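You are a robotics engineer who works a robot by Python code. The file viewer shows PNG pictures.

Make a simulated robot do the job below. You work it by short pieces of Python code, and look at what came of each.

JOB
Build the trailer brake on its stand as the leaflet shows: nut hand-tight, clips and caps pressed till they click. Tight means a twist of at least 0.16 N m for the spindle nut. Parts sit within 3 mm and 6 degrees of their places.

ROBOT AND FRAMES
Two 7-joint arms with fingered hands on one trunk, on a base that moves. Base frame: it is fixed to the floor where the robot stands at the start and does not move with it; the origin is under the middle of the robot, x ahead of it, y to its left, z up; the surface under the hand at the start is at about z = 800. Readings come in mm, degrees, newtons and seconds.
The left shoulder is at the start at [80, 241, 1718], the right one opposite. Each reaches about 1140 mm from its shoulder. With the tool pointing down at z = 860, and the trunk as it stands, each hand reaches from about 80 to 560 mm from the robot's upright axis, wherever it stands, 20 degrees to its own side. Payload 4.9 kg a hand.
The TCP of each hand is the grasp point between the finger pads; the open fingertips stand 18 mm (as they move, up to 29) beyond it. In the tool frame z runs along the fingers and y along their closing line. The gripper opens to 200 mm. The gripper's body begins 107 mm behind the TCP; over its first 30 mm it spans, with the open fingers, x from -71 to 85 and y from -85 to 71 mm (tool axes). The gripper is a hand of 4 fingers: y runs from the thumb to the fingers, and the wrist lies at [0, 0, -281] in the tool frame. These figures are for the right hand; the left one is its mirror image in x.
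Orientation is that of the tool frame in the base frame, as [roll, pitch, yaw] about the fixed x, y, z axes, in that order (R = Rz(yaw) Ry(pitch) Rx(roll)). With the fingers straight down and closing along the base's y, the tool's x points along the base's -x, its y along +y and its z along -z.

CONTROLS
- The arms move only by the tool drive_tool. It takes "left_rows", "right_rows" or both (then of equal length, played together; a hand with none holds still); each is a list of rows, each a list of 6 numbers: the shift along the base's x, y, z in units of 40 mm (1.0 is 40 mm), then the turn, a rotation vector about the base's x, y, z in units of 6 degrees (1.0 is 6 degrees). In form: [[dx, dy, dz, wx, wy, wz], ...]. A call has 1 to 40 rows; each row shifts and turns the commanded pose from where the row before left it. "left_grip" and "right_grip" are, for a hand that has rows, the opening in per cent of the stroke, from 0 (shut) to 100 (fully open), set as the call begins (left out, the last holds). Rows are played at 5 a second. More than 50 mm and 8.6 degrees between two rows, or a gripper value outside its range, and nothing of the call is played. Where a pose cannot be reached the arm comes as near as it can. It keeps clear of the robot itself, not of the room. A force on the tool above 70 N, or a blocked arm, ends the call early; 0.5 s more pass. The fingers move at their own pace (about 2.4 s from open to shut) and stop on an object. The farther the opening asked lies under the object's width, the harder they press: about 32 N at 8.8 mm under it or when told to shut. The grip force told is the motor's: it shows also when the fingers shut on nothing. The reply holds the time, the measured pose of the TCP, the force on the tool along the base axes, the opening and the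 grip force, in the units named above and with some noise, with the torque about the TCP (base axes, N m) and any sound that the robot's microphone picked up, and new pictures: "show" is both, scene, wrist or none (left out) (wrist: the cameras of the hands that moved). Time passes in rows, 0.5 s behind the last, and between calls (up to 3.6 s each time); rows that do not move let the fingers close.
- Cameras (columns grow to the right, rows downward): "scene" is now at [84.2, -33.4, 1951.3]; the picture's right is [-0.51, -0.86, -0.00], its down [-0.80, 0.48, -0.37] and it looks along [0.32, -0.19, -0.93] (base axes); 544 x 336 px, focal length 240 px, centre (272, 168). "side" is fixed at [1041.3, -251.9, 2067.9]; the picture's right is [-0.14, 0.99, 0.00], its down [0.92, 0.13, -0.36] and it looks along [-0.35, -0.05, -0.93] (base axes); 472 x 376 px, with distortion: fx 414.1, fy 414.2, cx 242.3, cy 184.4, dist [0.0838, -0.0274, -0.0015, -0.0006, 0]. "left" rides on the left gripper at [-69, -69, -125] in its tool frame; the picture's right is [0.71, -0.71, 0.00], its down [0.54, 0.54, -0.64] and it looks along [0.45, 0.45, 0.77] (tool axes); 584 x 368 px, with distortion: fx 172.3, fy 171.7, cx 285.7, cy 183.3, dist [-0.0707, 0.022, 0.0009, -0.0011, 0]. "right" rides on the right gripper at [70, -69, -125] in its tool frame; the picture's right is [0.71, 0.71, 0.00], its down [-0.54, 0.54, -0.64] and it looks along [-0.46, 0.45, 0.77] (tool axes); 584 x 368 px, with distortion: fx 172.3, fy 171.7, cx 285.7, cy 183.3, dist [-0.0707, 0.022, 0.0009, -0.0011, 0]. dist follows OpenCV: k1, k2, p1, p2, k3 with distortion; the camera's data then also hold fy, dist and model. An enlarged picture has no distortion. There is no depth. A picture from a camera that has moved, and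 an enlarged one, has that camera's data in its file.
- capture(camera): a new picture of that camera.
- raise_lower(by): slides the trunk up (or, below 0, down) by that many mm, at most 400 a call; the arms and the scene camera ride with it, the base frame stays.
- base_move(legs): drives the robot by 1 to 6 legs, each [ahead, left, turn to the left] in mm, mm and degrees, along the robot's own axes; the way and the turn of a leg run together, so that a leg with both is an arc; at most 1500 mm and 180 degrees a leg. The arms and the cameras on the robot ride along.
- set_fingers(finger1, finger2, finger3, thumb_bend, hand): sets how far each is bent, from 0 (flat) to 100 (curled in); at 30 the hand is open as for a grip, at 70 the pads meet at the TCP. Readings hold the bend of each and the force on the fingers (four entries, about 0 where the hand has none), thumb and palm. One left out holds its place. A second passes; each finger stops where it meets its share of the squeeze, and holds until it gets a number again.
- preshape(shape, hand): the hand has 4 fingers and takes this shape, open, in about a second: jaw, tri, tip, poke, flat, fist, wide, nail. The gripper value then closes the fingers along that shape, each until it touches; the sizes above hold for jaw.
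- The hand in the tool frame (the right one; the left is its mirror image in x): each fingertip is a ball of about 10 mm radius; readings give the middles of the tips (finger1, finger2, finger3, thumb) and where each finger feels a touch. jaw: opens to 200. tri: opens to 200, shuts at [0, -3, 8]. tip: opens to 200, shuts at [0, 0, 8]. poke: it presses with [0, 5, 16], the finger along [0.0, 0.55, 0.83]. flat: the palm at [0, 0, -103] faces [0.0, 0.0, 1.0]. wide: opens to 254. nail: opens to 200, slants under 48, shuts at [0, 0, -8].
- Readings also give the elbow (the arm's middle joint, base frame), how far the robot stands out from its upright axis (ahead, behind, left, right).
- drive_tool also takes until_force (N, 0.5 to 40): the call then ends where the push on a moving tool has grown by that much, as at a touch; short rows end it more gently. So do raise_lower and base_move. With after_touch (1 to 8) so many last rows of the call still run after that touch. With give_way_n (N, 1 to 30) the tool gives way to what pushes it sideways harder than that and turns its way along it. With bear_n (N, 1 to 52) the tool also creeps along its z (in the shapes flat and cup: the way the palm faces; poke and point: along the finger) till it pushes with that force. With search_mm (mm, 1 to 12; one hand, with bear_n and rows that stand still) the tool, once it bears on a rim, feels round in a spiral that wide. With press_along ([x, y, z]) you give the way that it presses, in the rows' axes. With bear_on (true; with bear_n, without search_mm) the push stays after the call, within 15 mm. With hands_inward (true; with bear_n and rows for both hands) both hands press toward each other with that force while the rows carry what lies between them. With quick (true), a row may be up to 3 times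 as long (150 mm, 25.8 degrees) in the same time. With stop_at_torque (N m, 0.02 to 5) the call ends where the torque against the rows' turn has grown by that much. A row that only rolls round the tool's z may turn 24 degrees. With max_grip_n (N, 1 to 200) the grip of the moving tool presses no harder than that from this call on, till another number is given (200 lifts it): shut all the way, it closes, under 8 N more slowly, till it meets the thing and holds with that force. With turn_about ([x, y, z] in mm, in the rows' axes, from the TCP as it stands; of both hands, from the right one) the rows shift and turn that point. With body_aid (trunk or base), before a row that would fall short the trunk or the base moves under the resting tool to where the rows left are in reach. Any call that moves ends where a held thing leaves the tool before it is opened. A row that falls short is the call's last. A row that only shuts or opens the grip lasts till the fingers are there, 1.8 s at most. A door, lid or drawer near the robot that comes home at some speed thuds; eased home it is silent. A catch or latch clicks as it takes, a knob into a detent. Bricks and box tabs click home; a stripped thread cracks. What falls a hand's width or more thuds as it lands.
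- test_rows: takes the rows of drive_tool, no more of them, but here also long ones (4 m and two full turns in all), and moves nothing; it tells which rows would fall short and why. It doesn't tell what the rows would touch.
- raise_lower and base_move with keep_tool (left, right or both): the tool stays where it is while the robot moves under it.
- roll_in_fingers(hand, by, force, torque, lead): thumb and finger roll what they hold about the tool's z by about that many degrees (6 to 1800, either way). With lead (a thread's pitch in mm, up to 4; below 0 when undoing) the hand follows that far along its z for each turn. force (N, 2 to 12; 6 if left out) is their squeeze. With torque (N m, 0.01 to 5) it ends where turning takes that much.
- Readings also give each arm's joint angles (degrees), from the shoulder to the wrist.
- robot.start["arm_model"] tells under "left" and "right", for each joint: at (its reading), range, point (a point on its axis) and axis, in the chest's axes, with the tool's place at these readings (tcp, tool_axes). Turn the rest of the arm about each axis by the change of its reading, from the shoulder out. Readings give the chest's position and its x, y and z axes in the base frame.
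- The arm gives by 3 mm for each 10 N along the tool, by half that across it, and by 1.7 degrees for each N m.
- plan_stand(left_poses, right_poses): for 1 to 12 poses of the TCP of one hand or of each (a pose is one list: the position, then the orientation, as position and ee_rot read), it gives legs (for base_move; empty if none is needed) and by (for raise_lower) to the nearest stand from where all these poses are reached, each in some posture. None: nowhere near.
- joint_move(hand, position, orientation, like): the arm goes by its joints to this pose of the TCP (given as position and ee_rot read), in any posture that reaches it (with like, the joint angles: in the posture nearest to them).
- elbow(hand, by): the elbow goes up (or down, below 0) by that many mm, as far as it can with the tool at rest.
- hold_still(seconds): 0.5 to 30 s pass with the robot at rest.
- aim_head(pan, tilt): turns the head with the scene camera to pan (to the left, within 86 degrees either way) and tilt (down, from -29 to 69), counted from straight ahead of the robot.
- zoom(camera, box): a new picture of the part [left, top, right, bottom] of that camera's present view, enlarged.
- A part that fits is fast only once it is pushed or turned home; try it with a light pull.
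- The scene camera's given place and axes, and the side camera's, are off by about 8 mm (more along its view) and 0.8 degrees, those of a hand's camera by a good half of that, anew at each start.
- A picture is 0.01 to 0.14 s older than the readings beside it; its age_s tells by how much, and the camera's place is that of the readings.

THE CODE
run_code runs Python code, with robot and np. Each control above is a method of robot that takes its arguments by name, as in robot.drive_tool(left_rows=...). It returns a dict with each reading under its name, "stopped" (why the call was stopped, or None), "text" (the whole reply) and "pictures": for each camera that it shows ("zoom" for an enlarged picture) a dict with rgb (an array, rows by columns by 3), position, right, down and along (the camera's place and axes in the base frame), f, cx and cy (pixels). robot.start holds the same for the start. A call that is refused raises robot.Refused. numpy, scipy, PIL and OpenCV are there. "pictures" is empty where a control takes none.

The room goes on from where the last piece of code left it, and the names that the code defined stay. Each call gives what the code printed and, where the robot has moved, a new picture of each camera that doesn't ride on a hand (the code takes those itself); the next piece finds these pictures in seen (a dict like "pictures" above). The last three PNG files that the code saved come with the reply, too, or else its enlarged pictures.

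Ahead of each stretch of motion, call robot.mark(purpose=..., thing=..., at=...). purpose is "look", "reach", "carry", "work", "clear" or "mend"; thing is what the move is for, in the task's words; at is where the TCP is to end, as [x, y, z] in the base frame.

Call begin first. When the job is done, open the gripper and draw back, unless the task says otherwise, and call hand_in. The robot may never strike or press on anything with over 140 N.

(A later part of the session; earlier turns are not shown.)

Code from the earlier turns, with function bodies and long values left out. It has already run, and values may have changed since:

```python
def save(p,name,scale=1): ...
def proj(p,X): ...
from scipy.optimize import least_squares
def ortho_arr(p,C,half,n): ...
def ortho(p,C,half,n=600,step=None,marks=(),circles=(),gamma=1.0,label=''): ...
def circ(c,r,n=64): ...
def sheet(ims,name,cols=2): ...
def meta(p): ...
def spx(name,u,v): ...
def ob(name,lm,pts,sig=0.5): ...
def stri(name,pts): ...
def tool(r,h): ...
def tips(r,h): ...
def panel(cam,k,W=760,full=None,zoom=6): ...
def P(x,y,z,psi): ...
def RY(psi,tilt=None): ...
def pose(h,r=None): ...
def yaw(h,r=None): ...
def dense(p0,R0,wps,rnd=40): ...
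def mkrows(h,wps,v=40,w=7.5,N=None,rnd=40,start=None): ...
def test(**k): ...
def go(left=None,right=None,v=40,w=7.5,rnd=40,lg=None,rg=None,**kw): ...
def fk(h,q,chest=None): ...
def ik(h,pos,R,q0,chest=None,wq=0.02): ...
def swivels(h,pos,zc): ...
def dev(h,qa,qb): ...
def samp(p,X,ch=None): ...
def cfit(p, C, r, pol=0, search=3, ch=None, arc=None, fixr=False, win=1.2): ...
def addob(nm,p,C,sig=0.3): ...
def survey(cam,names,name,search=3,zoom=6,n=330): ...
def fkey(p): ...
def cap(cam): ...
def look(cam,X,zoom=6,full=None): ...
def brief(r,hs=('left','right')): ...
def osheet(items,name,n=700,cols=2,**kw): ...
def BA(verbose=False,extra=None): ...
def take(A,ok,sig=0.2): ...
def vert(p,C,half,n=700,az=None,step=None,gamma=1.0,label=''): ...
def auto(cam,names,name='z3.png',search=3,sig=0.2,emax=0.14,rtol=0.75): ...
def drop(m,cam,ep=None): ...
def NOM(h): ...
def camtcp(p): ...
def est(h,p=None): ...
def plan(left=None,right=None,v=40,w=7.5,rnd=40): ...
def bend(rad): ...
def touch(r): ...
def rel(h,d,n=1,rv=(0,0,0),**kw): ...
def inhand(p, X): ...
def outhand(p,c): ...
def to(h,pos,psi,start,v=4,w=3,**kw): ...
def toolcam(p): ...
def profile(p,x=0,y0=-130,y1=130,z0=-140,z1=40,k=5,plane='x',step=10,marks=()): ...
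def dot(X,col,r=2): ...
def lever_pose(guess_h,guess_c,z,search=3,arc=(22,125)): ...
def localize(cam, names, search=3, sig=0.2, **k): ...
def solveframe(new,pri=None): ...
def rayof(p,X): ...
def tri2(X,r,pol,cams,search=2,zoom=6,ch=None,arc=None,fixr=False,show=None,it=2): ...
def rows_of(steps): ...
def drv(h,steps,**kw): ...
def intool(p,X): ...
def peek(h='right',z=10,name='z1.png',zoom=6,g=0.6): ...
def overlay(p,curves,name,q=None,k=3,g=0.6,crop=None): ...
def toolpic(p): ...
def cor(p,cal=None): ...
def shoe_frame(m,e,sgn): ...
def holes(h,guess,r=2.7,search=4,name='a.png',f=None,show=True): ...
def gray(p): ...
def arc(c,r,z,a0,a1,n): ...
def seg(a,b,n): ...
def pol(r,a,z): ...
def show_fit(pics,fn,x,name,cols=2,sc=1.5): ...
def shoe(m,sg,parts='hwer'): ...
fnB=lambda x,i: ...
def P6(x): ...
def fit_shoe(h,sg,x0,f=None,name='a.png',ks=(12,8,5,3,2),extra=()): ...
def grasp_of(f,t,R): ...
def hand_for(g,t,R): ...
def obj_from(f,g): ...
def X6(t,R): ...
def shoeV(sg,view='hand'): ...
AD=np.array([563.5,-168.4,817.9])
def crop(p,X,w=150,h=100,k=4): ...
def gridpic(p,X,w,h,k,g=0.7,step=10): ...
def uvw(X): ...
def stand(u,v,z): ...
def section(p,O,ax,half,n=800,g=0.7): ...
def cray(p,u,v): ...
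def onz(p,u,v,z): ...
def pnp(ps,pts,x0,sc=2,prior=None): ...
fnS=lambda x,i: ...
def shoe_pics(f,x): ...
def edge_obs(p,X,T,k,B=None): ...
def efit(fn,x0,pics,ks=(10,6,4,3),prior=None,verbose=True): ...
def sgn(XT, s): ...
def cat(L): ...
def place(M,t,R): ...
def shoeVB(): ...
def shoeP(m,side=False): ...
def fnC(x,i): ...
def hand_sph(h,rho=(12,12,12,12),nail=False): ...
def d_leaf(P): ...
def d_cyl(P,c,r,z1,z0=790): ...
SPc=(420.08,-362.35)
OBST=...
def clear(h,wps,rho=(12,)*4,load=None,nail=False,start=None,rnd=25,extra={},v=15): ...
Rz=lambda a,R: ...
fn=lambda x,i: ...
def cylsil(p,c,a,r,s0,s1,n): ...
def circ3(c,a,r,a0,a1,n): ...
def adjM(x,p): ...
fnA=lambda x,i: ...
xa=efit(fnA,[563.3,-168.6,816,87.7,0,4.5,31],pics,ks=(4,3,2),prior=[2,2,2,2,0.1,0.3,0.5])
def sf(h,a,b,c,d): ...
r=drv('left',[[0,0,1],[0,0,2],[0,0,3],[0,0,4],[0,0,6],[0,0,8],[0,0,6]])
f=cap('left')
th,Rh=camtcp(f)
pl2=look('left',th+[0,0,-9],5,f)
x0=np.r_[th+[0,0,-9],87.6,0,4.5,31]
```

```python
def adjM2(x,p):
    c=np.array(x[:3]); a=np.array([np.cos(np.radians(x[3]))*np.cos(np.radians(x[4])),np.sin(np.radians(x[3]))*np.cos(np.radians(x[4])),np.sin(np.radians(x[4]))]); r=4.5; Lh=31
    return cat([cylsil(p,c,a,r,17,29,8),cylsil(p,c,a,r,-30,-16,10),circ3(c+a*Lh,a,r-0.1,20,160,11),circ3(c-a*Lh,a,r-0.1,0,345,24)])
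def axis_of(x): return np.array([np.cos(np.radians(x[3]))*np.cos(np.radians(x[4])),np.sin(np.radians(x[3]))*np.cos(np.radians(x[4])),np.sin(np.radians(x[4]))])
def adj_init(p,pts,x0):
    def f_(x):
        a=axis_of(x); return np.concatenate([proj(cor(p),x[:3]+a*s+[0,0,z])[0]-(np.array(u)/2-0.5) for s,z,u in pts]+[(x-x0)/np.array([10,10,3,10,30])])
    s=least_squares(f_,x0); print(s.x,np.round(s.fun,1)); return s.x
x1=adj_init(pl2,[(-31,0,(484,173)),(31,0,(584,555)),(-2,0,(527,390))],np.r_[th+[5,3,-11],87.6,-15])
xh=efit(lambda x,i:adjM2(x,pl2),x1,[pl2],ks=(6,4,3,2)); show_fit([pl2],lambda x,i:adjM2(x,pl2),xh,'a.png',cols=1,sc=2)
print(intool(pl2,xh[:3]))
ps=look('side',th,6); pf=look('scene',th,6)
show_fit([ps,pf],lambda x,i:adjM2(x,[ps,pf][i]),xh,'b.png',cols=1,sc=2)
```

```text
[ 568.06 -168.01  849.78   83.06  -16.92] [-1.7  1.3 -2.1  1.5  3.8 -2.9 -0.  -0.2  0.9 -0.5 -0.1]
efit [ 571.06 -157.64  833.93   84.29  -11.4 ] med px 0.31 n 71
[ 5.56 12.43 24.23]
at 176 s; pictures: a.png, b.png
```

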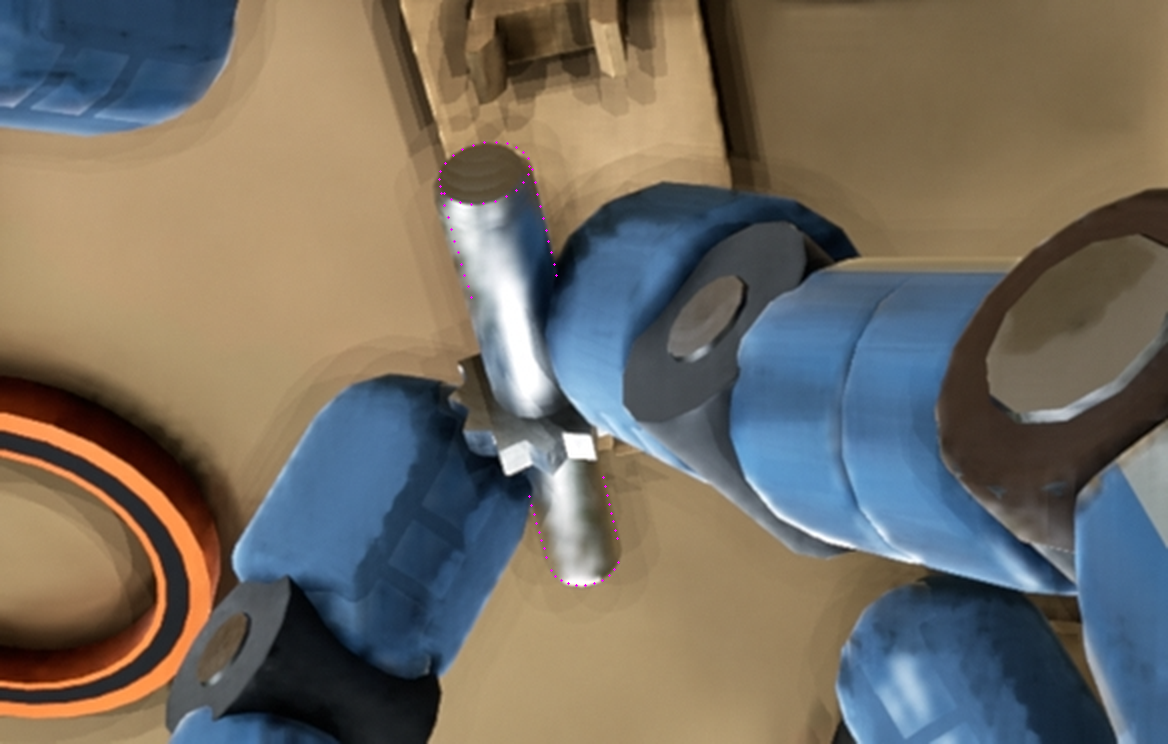

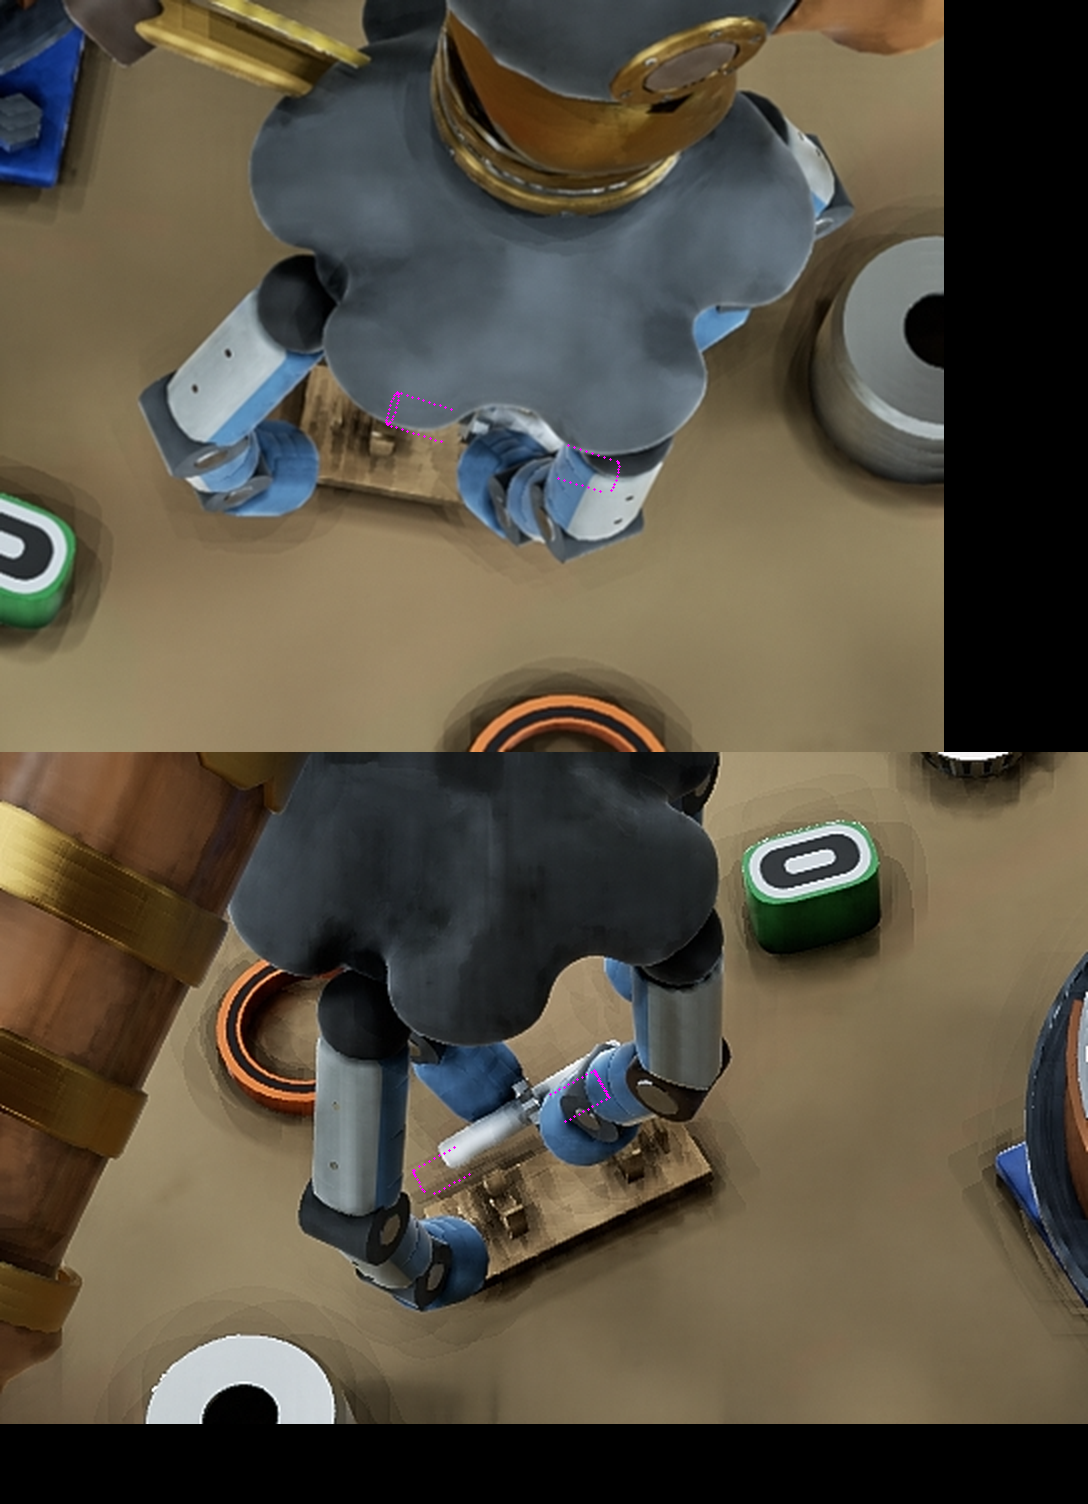

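```python
def adjM3(x,p,near=True):
    c=np.array(x[:3]); a=axis_of(x); r=4.5; Lh=31
    if p['cam']=='left': return adjM2(x,p)
    return cat([cylsil(p,c,a,r,6,29,14),circ3(c+a*Lh,a,r-0.1,60,180,8)])
pics=[pl2,pf]
xh=efit(lambda x,i:adjM3(x,pics[i]),[569,-166,847.5,84,-16],pics,ks=(8,6,4,3,2)); show_fit(pics,lambda x,i:adjM3(x,pics[i]),xh,'a.png',cols=1,sc=2)
print(intool(pl2,xh[:3]), Rh.inv().apply(axis_of(xh)))
```

```text
efit [ 568.48 -165.75  846.56   83.36  -17.3 ] med px 0.53 n 104
[-0.11  6.12 11.57] [0.76 0.57 0.3 ]
at 176 s; pictures: a.png
```

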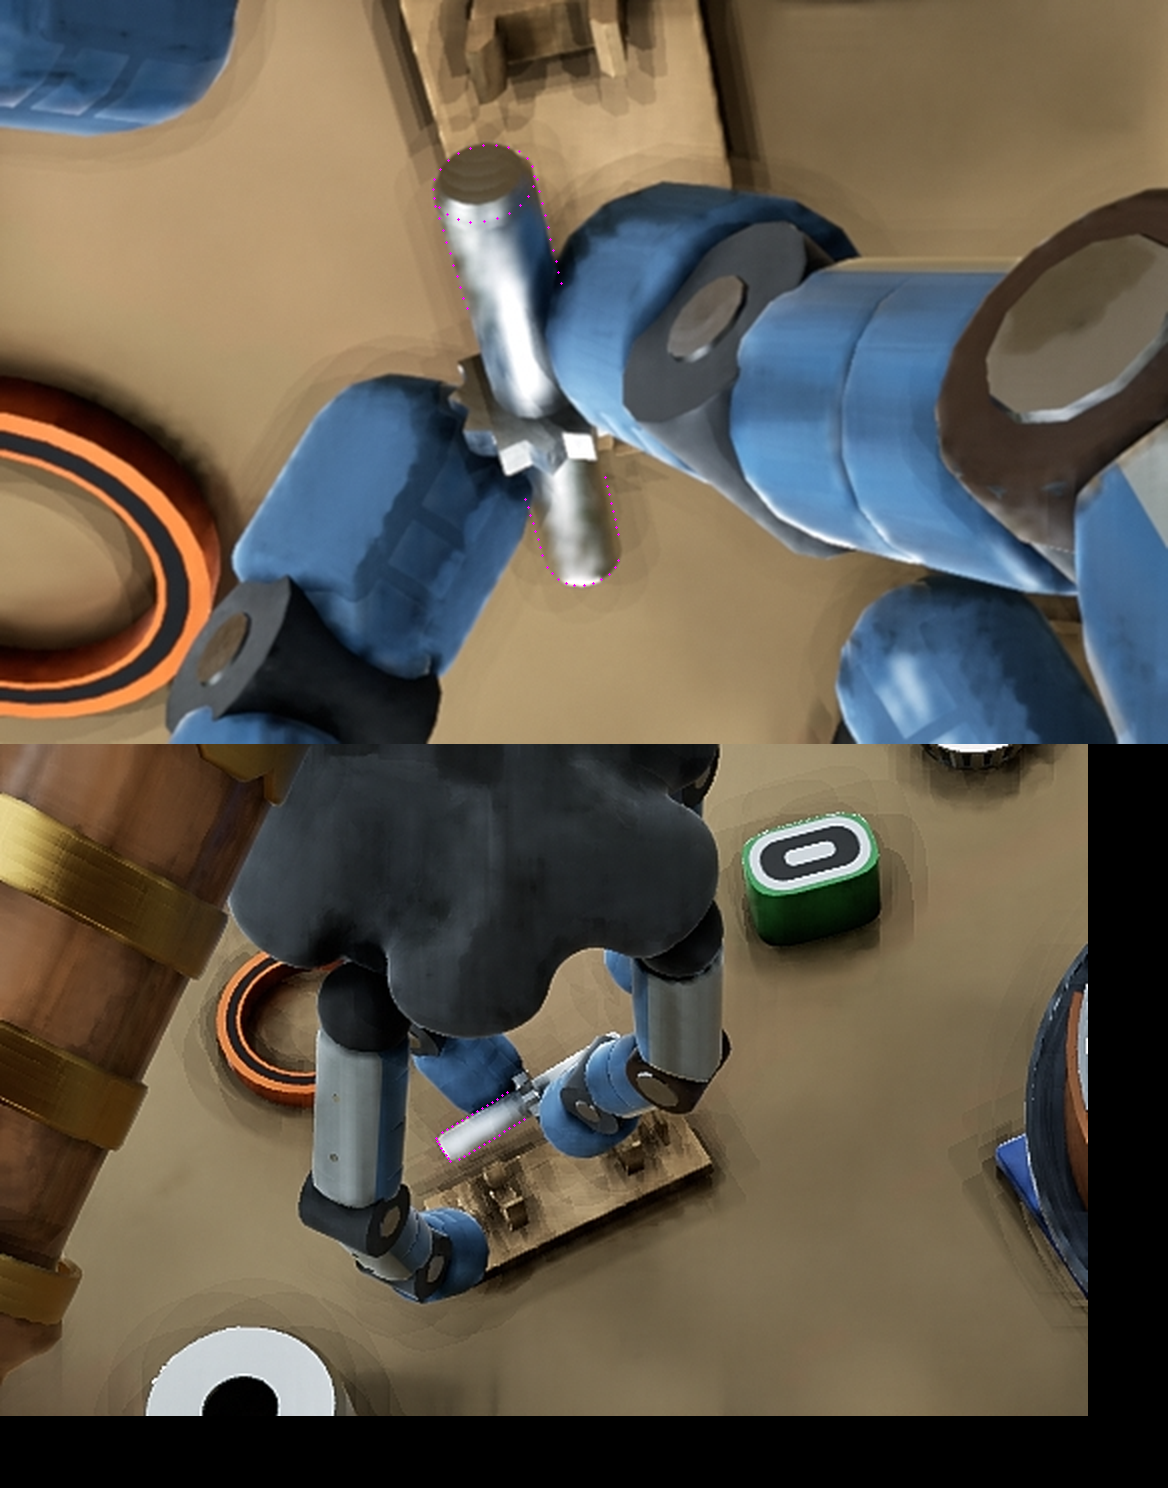

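```python
gAd=(intool(pl2,xh[:3]),Rh.inv().apply(axis_of(xh)))
R1=RY(124.7); CR=stand(-77.2,0.5,881.3)
th=CR+[0,0,8.2]-R1.apply(gAd[0]); print(th)
OBST['shoes']=lambda P:d_cyl(P,SPc,89,902,860)
LA_=np.array([np.r_[gAd[0]+gAd[1]*s,4.5] for s in np.linspace(-31,31,9)]+[np.r_[gAd[0],9.5]])
wp=[([530,-190,940],RY(121)),([350,-270,950],RY(124)),(th+[-3,4,48],R1),(th+[0,0,30],R1)]
clear('left',wp,rho=(55,22,55,9),load=LA_,extra={'rh':lambda P:d_cyl(P,(296,-600),80,1200)})
test(left=wp,rnd=25,v=30)
```

```text
[ 337.87 -362.14  901.07]
('hand', 'leaf') 75.0 tcp [ 338. -362.  931.] pt [-85.   0. -50.]
('hand', 'spindle') 6.6 tcp [ 348. -287.  950.] pt [-78.   0. -37.]
('hand', 'shoes') 10.1 tcp [ 338. -362.  931.] pt [-55.   0.   8.]
('hand', 'rh') 37.6 tcp [ 338. -362.  931.] pt [ -74.  -73. -135.]
('load', 'leaf') 124.0 tcp [ 338. -362.  931.] pt [-24. -12.   2.]
('load', 'spindle') 50.2 tcp [ 338. -362.  931.] pt [-0.  6. 12.]
('load', 'shoes') 3.7 tcp [ 338. -362.  931.] pt [24. 24. 21.]
('load', 'rh') 132.1 tcp [ 338. -362.  931.] pt [-24. -12.   2.]
16 rows: every row is in reach
left fingertips at the last pose, as now bent (base frame): [[369.0, -408.0, 922.0], [357.0, -351.0, 917.0], [307.0, -317.0, 921.0], [331.0, -367.0, 922.0]]
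at 176 s; pictures: scene, side
```

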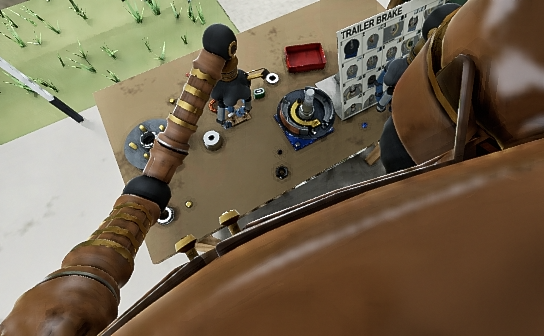

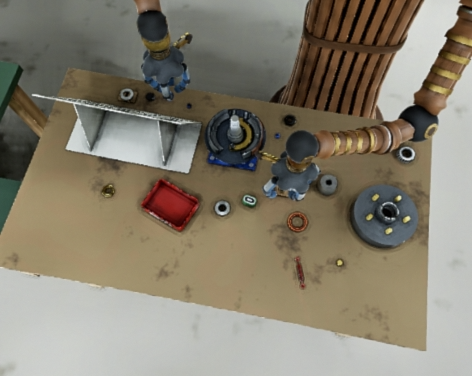

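```python
wp=[([520,-190,940],RY(121)),([325,-245,950],RY(124)),(th+[-8,12,48],R1),(th+[0,0,31],R1)]
clear('left',wp,rho=(55,22,55,9),load=LA_,rnd=30)
r=go(left=wp,rnd=30,v=30); touch(r)
f=cap('left'); t2,R2=camtcp(f); print(t2)
def adj_from(f,g):
    t2,R2=camtcp(f); a=R2.apply(g[1]); return np.r_[t2+R2.apply(g[0]),np.degrees(np.arctan2(a[1],a[0])),np.degrees(np.arcsin(a[2]))]
x0=adj_from(f,gAd); print(x0)
pl2=look('left',x0[:3]-[0,0,12],3.5,f); pf=look('scene',x0[:3],6); ps=look('side',x0[:3],6); pr=look('right',x0[:3],6)
pics=[pl2,pf]; show_fit(pics,lambda x,i:adjM3(x,pics[i]),x0,'a.png',cols=1,sc=2); save(ps,'b.png',2); save(pr,'c.png',2)
```

```text
('hand', 'leaf') 75.4 tcp [ 338. -362.  932.] pt [-85.   0. -50.]
('hand', 'spindle') 21.2 tcp [ 338. -362.  932.] pt [  0.  62. -50.]
('hand', 'shoes') 11.1 tcp [ 338. -362.  932.] pt [-55.   0.   8.]
('load', 'leaf') 124.3 tcp [ 338. -362.  932.] pt [-24. -12.   2.]
('load', 'spindle') 50.2 tcp [ 338. -362.  932.] pt [-0.  6. 12.]
('load', 'shoes') 4.7 tcp [ 338. -362.  932.] pt [24. 24. 21.]
  > left joints allow a turn about the tool's z of: [320.0, -40.0]
t=179.1 left [337.5, -363.7, 930.2] [179.9, -0.2, 124.3] F [-1.0, 0.3, -0.3] T [0.0, 0.03, 0.01] w 40.7 g 3.7
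    bend [52.0, 64.0, 52.0, 73.0] ff [0.1, 3.3, 0.0, 0.0, 3.6, 0.1] tips [[-54.8, 0.6, 7.9], [-0.1, 20.7, 12.2], [55.0, 0.6, 8.1], [0.1, -8.8, 8.3]] j [-23.7, 68.8, -82.6, 90.0, 68.6, -97.0, 145.3] el [444.7, 36.1, 1176.0]
left_touch: [-, [-1.5, 14.5, 11.7], -, [-0.9, -1.6, 9.8]]
[ 336.71 -365.44  930.38]
[ 341.83 -362.09  918.82   87.23  -17.45]
at 179 s; pictures: scene, side, a.png, b.png, c.png
```

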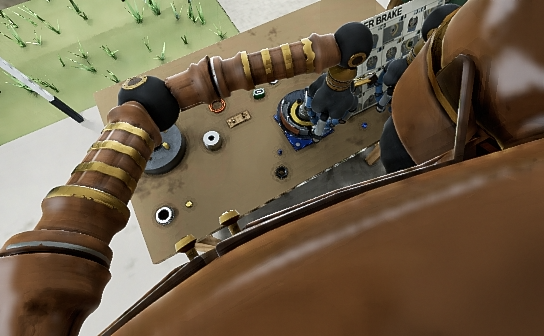

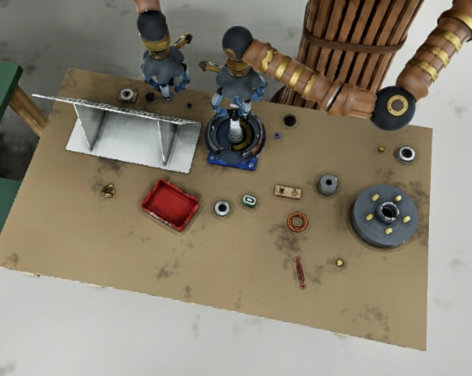

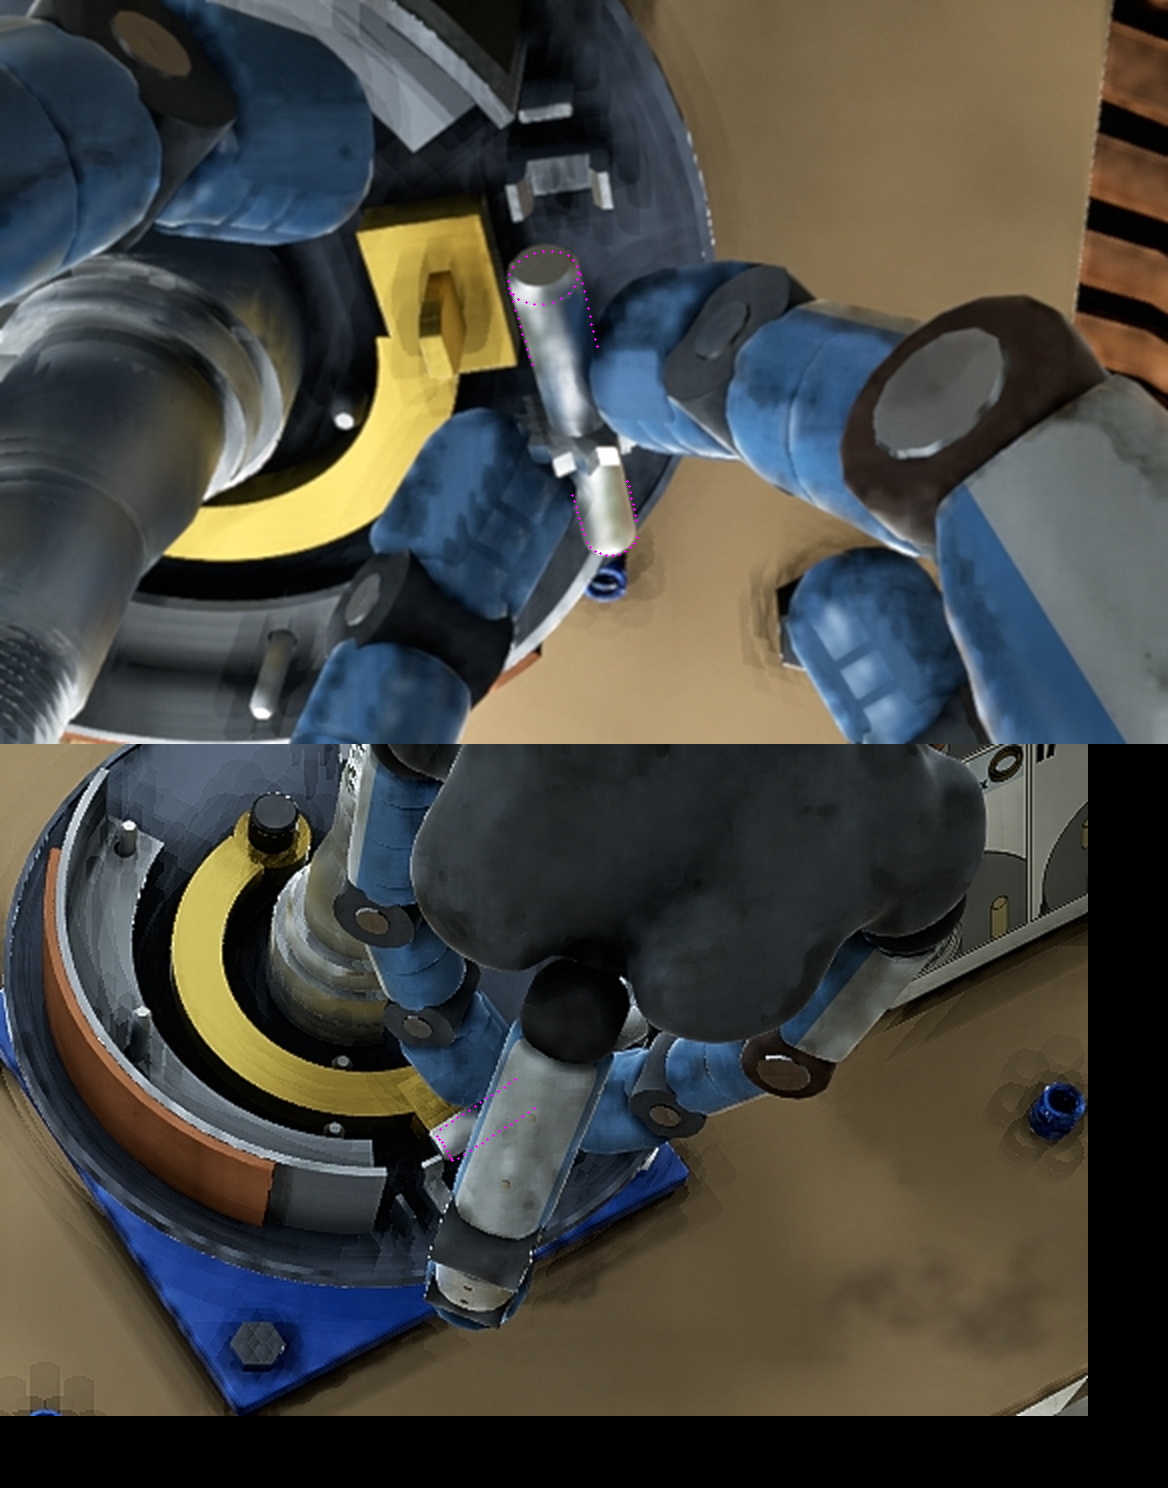

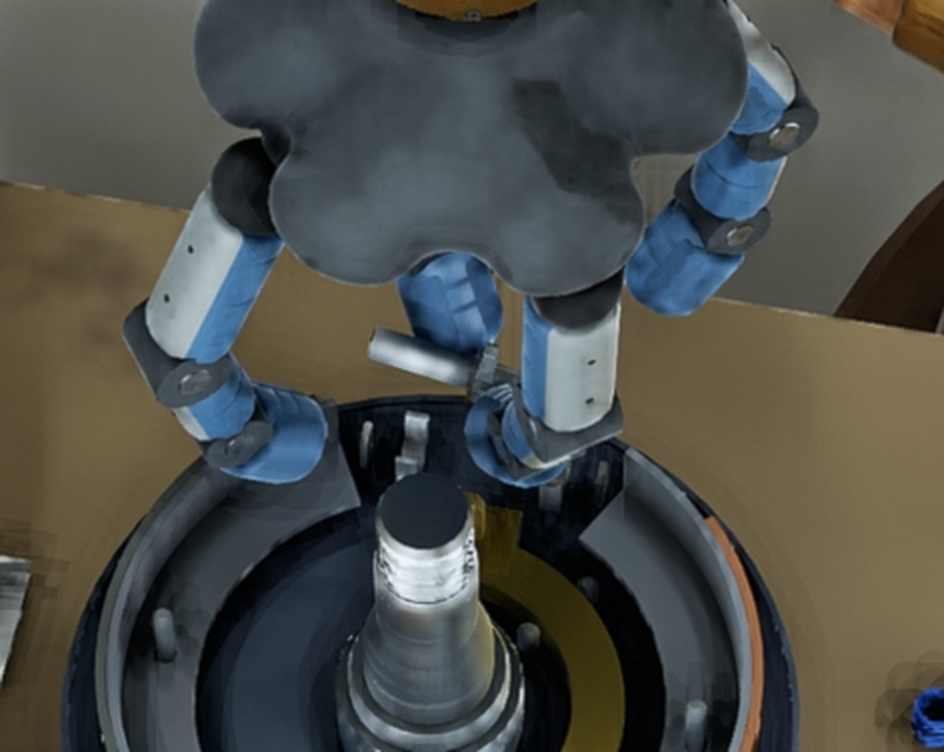

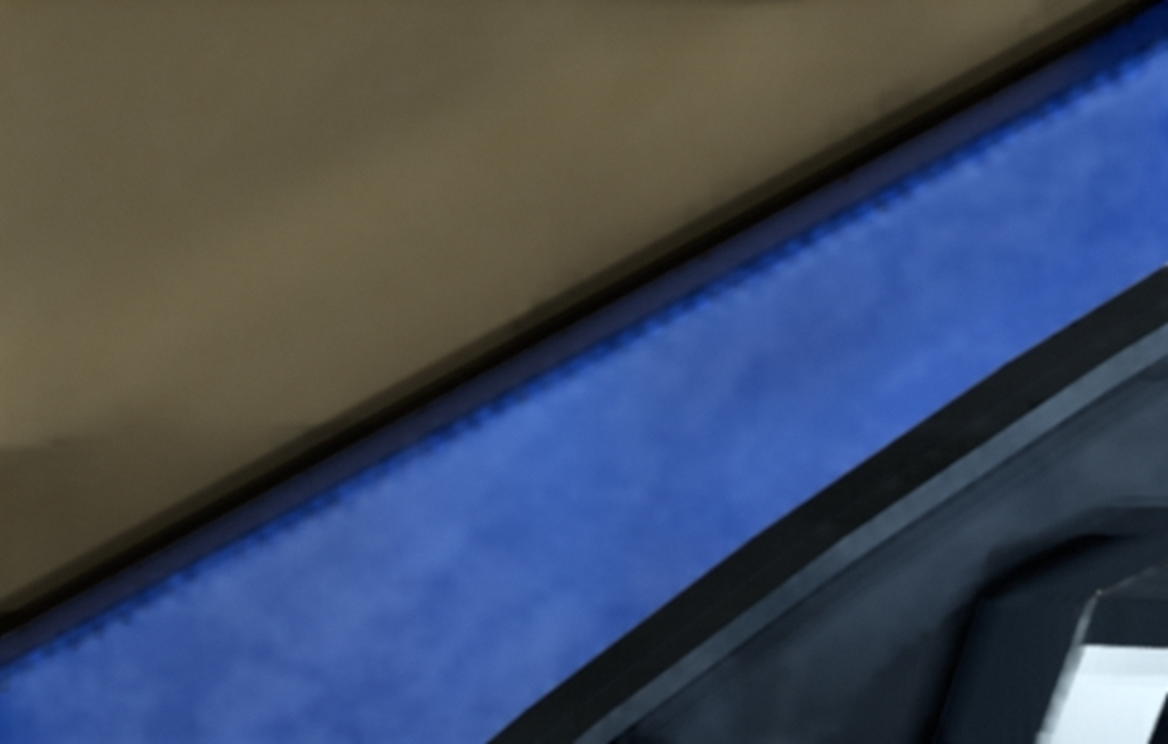

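```python
r=sf('left',8,71,52,70.7)
f=cap('left'); t2,R2=camtcp(f); print(t2)
x0=adj_from(f,gAd)
pl2=look('left',x0[:3]-[0,0,12],4,f); pf=look('scene',x0[:3],6); ps=look('side',x0[:3],6)
def adjM4(x,p):
    c=np.array(x[:3]); a=axis_of(x); r=4.5; Lh=31
    if p['cam']=='left': return cat([cylsil(p,c,a,r,17,29,8),cylsil(p,c,a,r,-30,-16,10),circ3(c+a*Lh,a,r-0.1,20,160,11),circ3(c-a*Lh,a,r-0.1,200,340,12)])
    if p['cam']=='scene': return cat([cylsil(p,c,a,r,25,30,5),circ3(c+a*Lh,a,r-0.1,60,180,8)])
    return cat([cylsil(p,c,a,r,-29,-8,14),circ3(c-a*Lh,a,r-0.1,150,270,8)])
pics=[pl2,ps,pf]
xh=efit(lambda x,i:adjM4(x,pics[i]),x0,pics,ks=(6,4,3,2)); show_fit(pics[:2],lambda x,i:adjM4(x,pics[i]),xh,'a.png',cols=1,sc=2)
print(uvw(xh[:3]))
# cradle as seen by both cameras
def cradleM(du=0,dv=0):
    L=[]
    for v in (-20,20):
        for u in (-7.3,7.3):
            L+=[seg(stand(-77.2+du+u-0.7,0.3+dv+v-3,885.2),stand(-77.2+du+u-0.7,0.3+dv+v+3,885.2),4),seg(stand(-77.2+du+u+0.7,0.3+dv+v-3,885.2),stand(-77.2+du+u+0.7,0.3+dv+v+3,885.2),4)]
    for v in (-32.7,32.7):
        for d in (-1,1): L+=[seg(stand(-81.2+du,0.3+dv+v+d,883.3),stand(-73.2+du,0.3+dv+v+d,883.3),5)]
    return cat(L)
C_=stand(-77.2,-25,884); pc1=look('left',C_,6,f)
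sheet([ortho(pc1,stand(-77.2,-25,885.2),16,500,marks=cradleM()[0],gamma=0.7),ortho(ps,stand(-77.2,-25,885.2),16,500,marks=cradleM()[0],gamma=0.7),ortho(ps,stand(-77.2,25,885.2),16,500,marks=cradleM()[0],gamma=0.6)],'b.png',3)
```

```text
t=180.4 left [337.6, -363.3, 930.5] [179.9, 0.1, 124.3] F [0.3, 0.9, -0.2] T [0.01, 0.0, -0.02] w 58.6 g 0.1
    bend [45.0, 66.0, 52.0, 70.0] ff [0.1, 0.0, 0.0, 0.0, 0.0, 0.0] tips [[-73.7, 0.1, 10.1], [0.5, 16.3, 9.9], [55.0, 0.6, 8.1], [0.1, -11.0, 9.4]] j [-23.5, 68.7, -82.6, 90.3, 68.5, -96.9, 145.4] el [449.2, 38.1, 1176.7]
[ 335.38 -363.88  929.67]
efit [ 340.15 -359.81  916.74   85.87  -18.68] med px 0.70 n 82
[-79.97  -0.67 916.74]
at 180 s; pictures: scene, side, a.png, b.png
```

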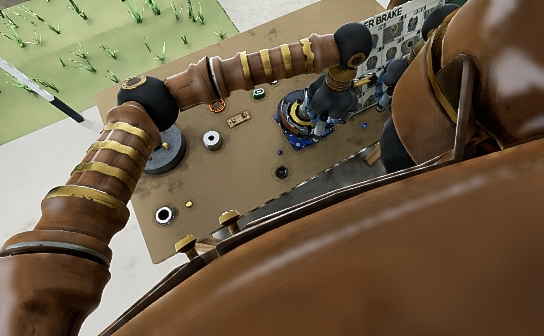

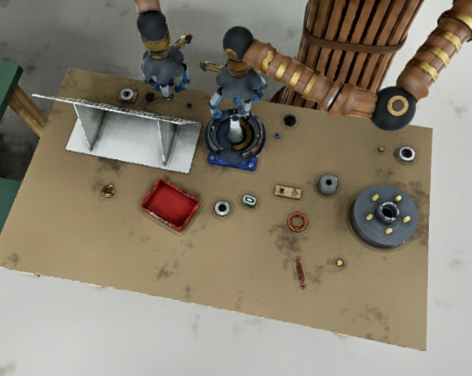

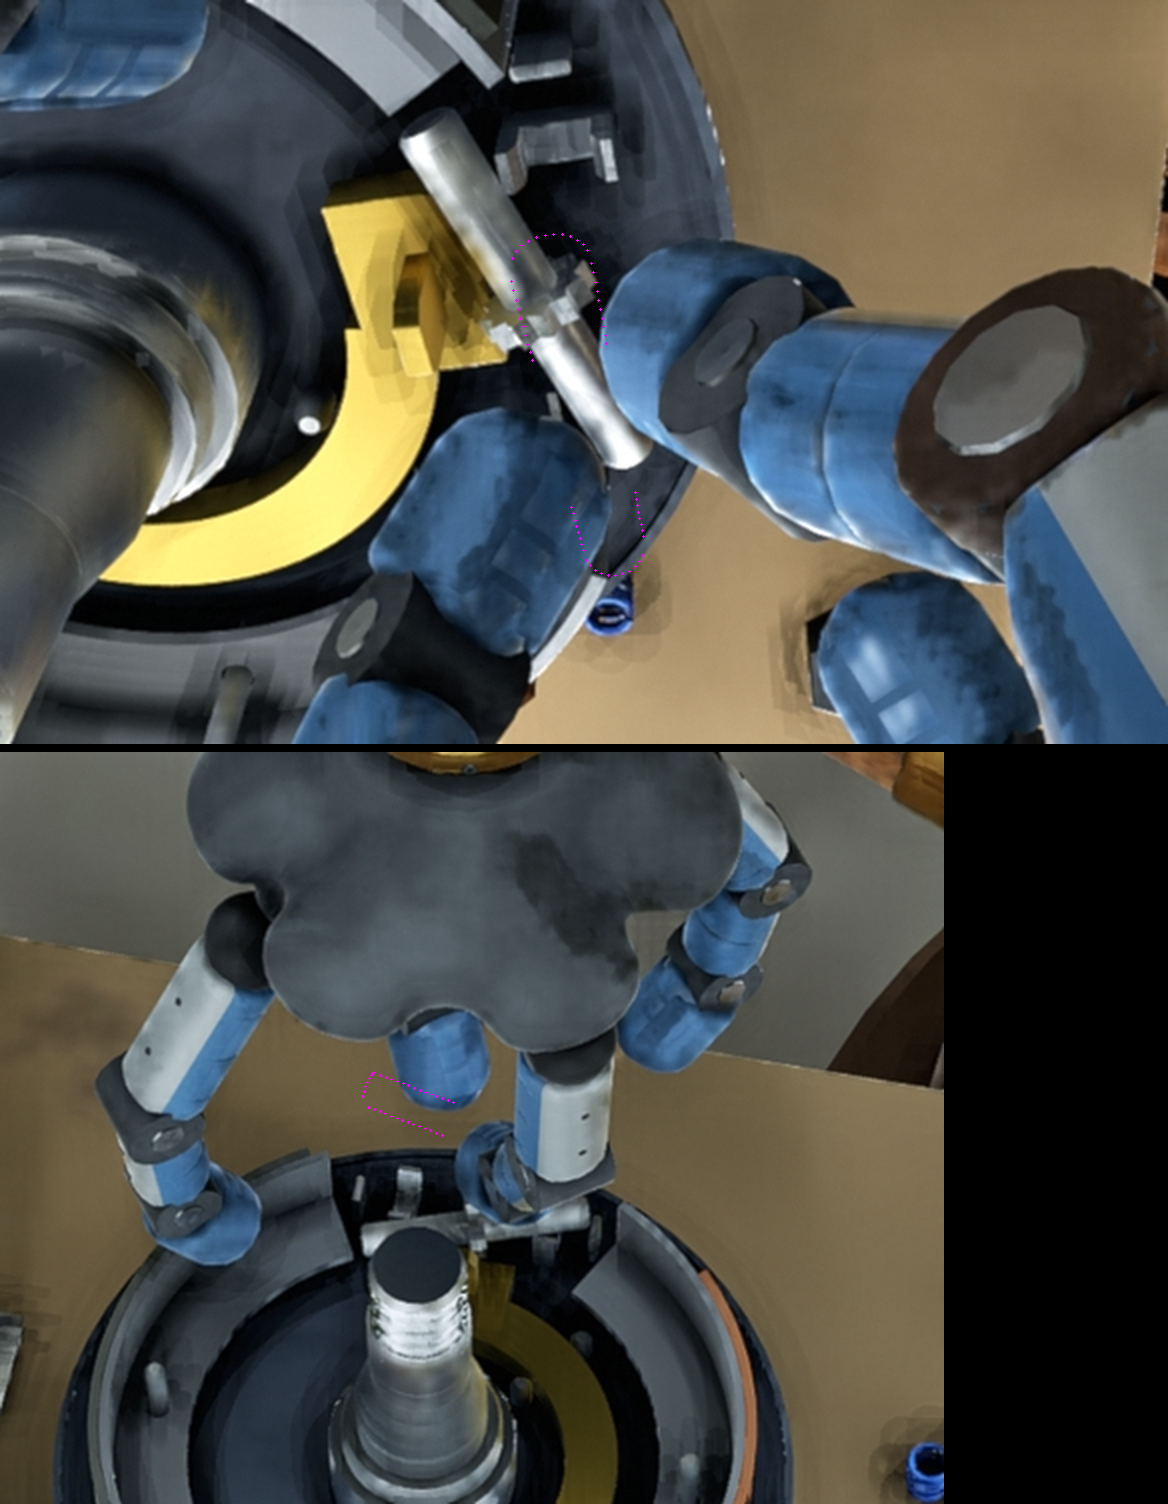

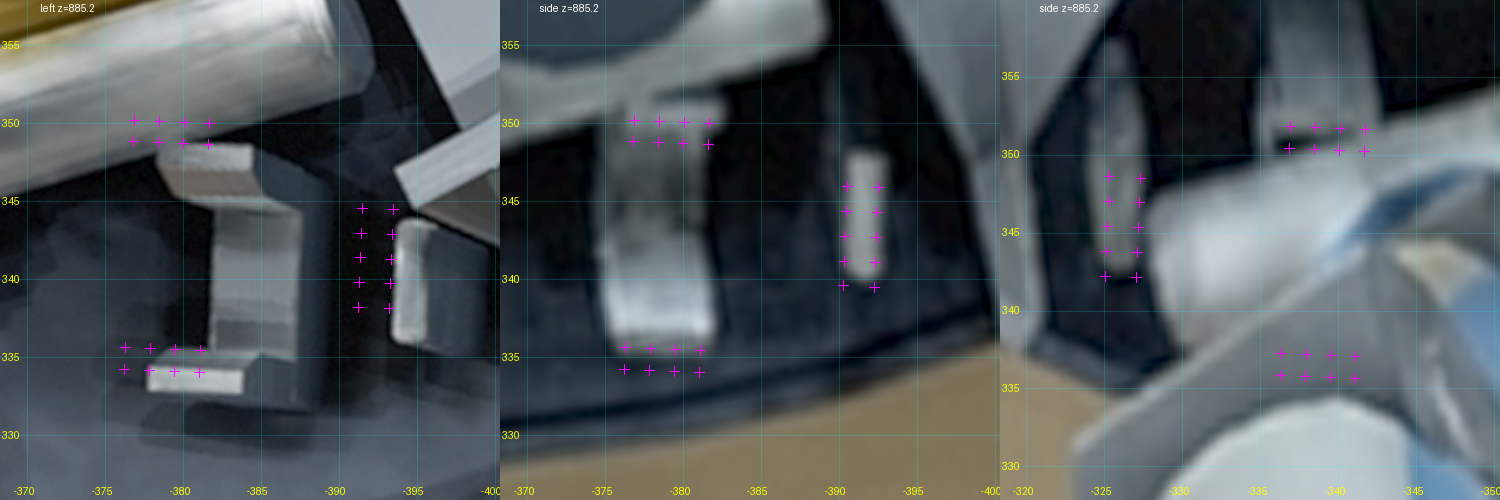

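```python
print(r['text'][-300:])
pl2=look('left',stand(-70,0,886),6,f); pf=look('scene',stand(-70,0,886),6); ps=look('side',stand(-70,0,886),6)
ims=localize('left',['s1_top','s2_top','HL_top'] if False else ['s2_top'])
print(camtcp(f)[0])
gridpic(pl2,stand(-70,0,886),200,180,3,step=20,g=0.8).save('a.png'); gridpic(pf,stand(-70,0,886),120,80,5,g=0.7).save('b.png'); gridpic(ps,stand(-70,0,886),100,60,6,g=0.7).save('c.png')
```

```text
elbow: [-15.8, -661.8, 1454.3]
trunk travel left (down, up): [-351.0, 489.0]
robot x, y, heading: [-6.7, -1.0, 0.3]
stands out: [536.0, 300.0, 341.0, 737.0]
chest position: [2.0, -3.2, 1335.3]
chest axes: [[1.0, 0.0, -0.0012], [0.0, 1.0, 0.0019], [0.0012, -0.0019, 1.0]]
head pan, tilt: [-30.8, 68.3]
left s2_top [-1.64 -1.57] r 1.66 e 0.02 ok
frame ('left', 81) [-0.86  1.29 -0.11 -0.04 -0.03 -0.01] res 0.19630392179557532
[ 336.5  -363.07  930.66]
at 180 s; pictures: a.png, b.png, c.png
```

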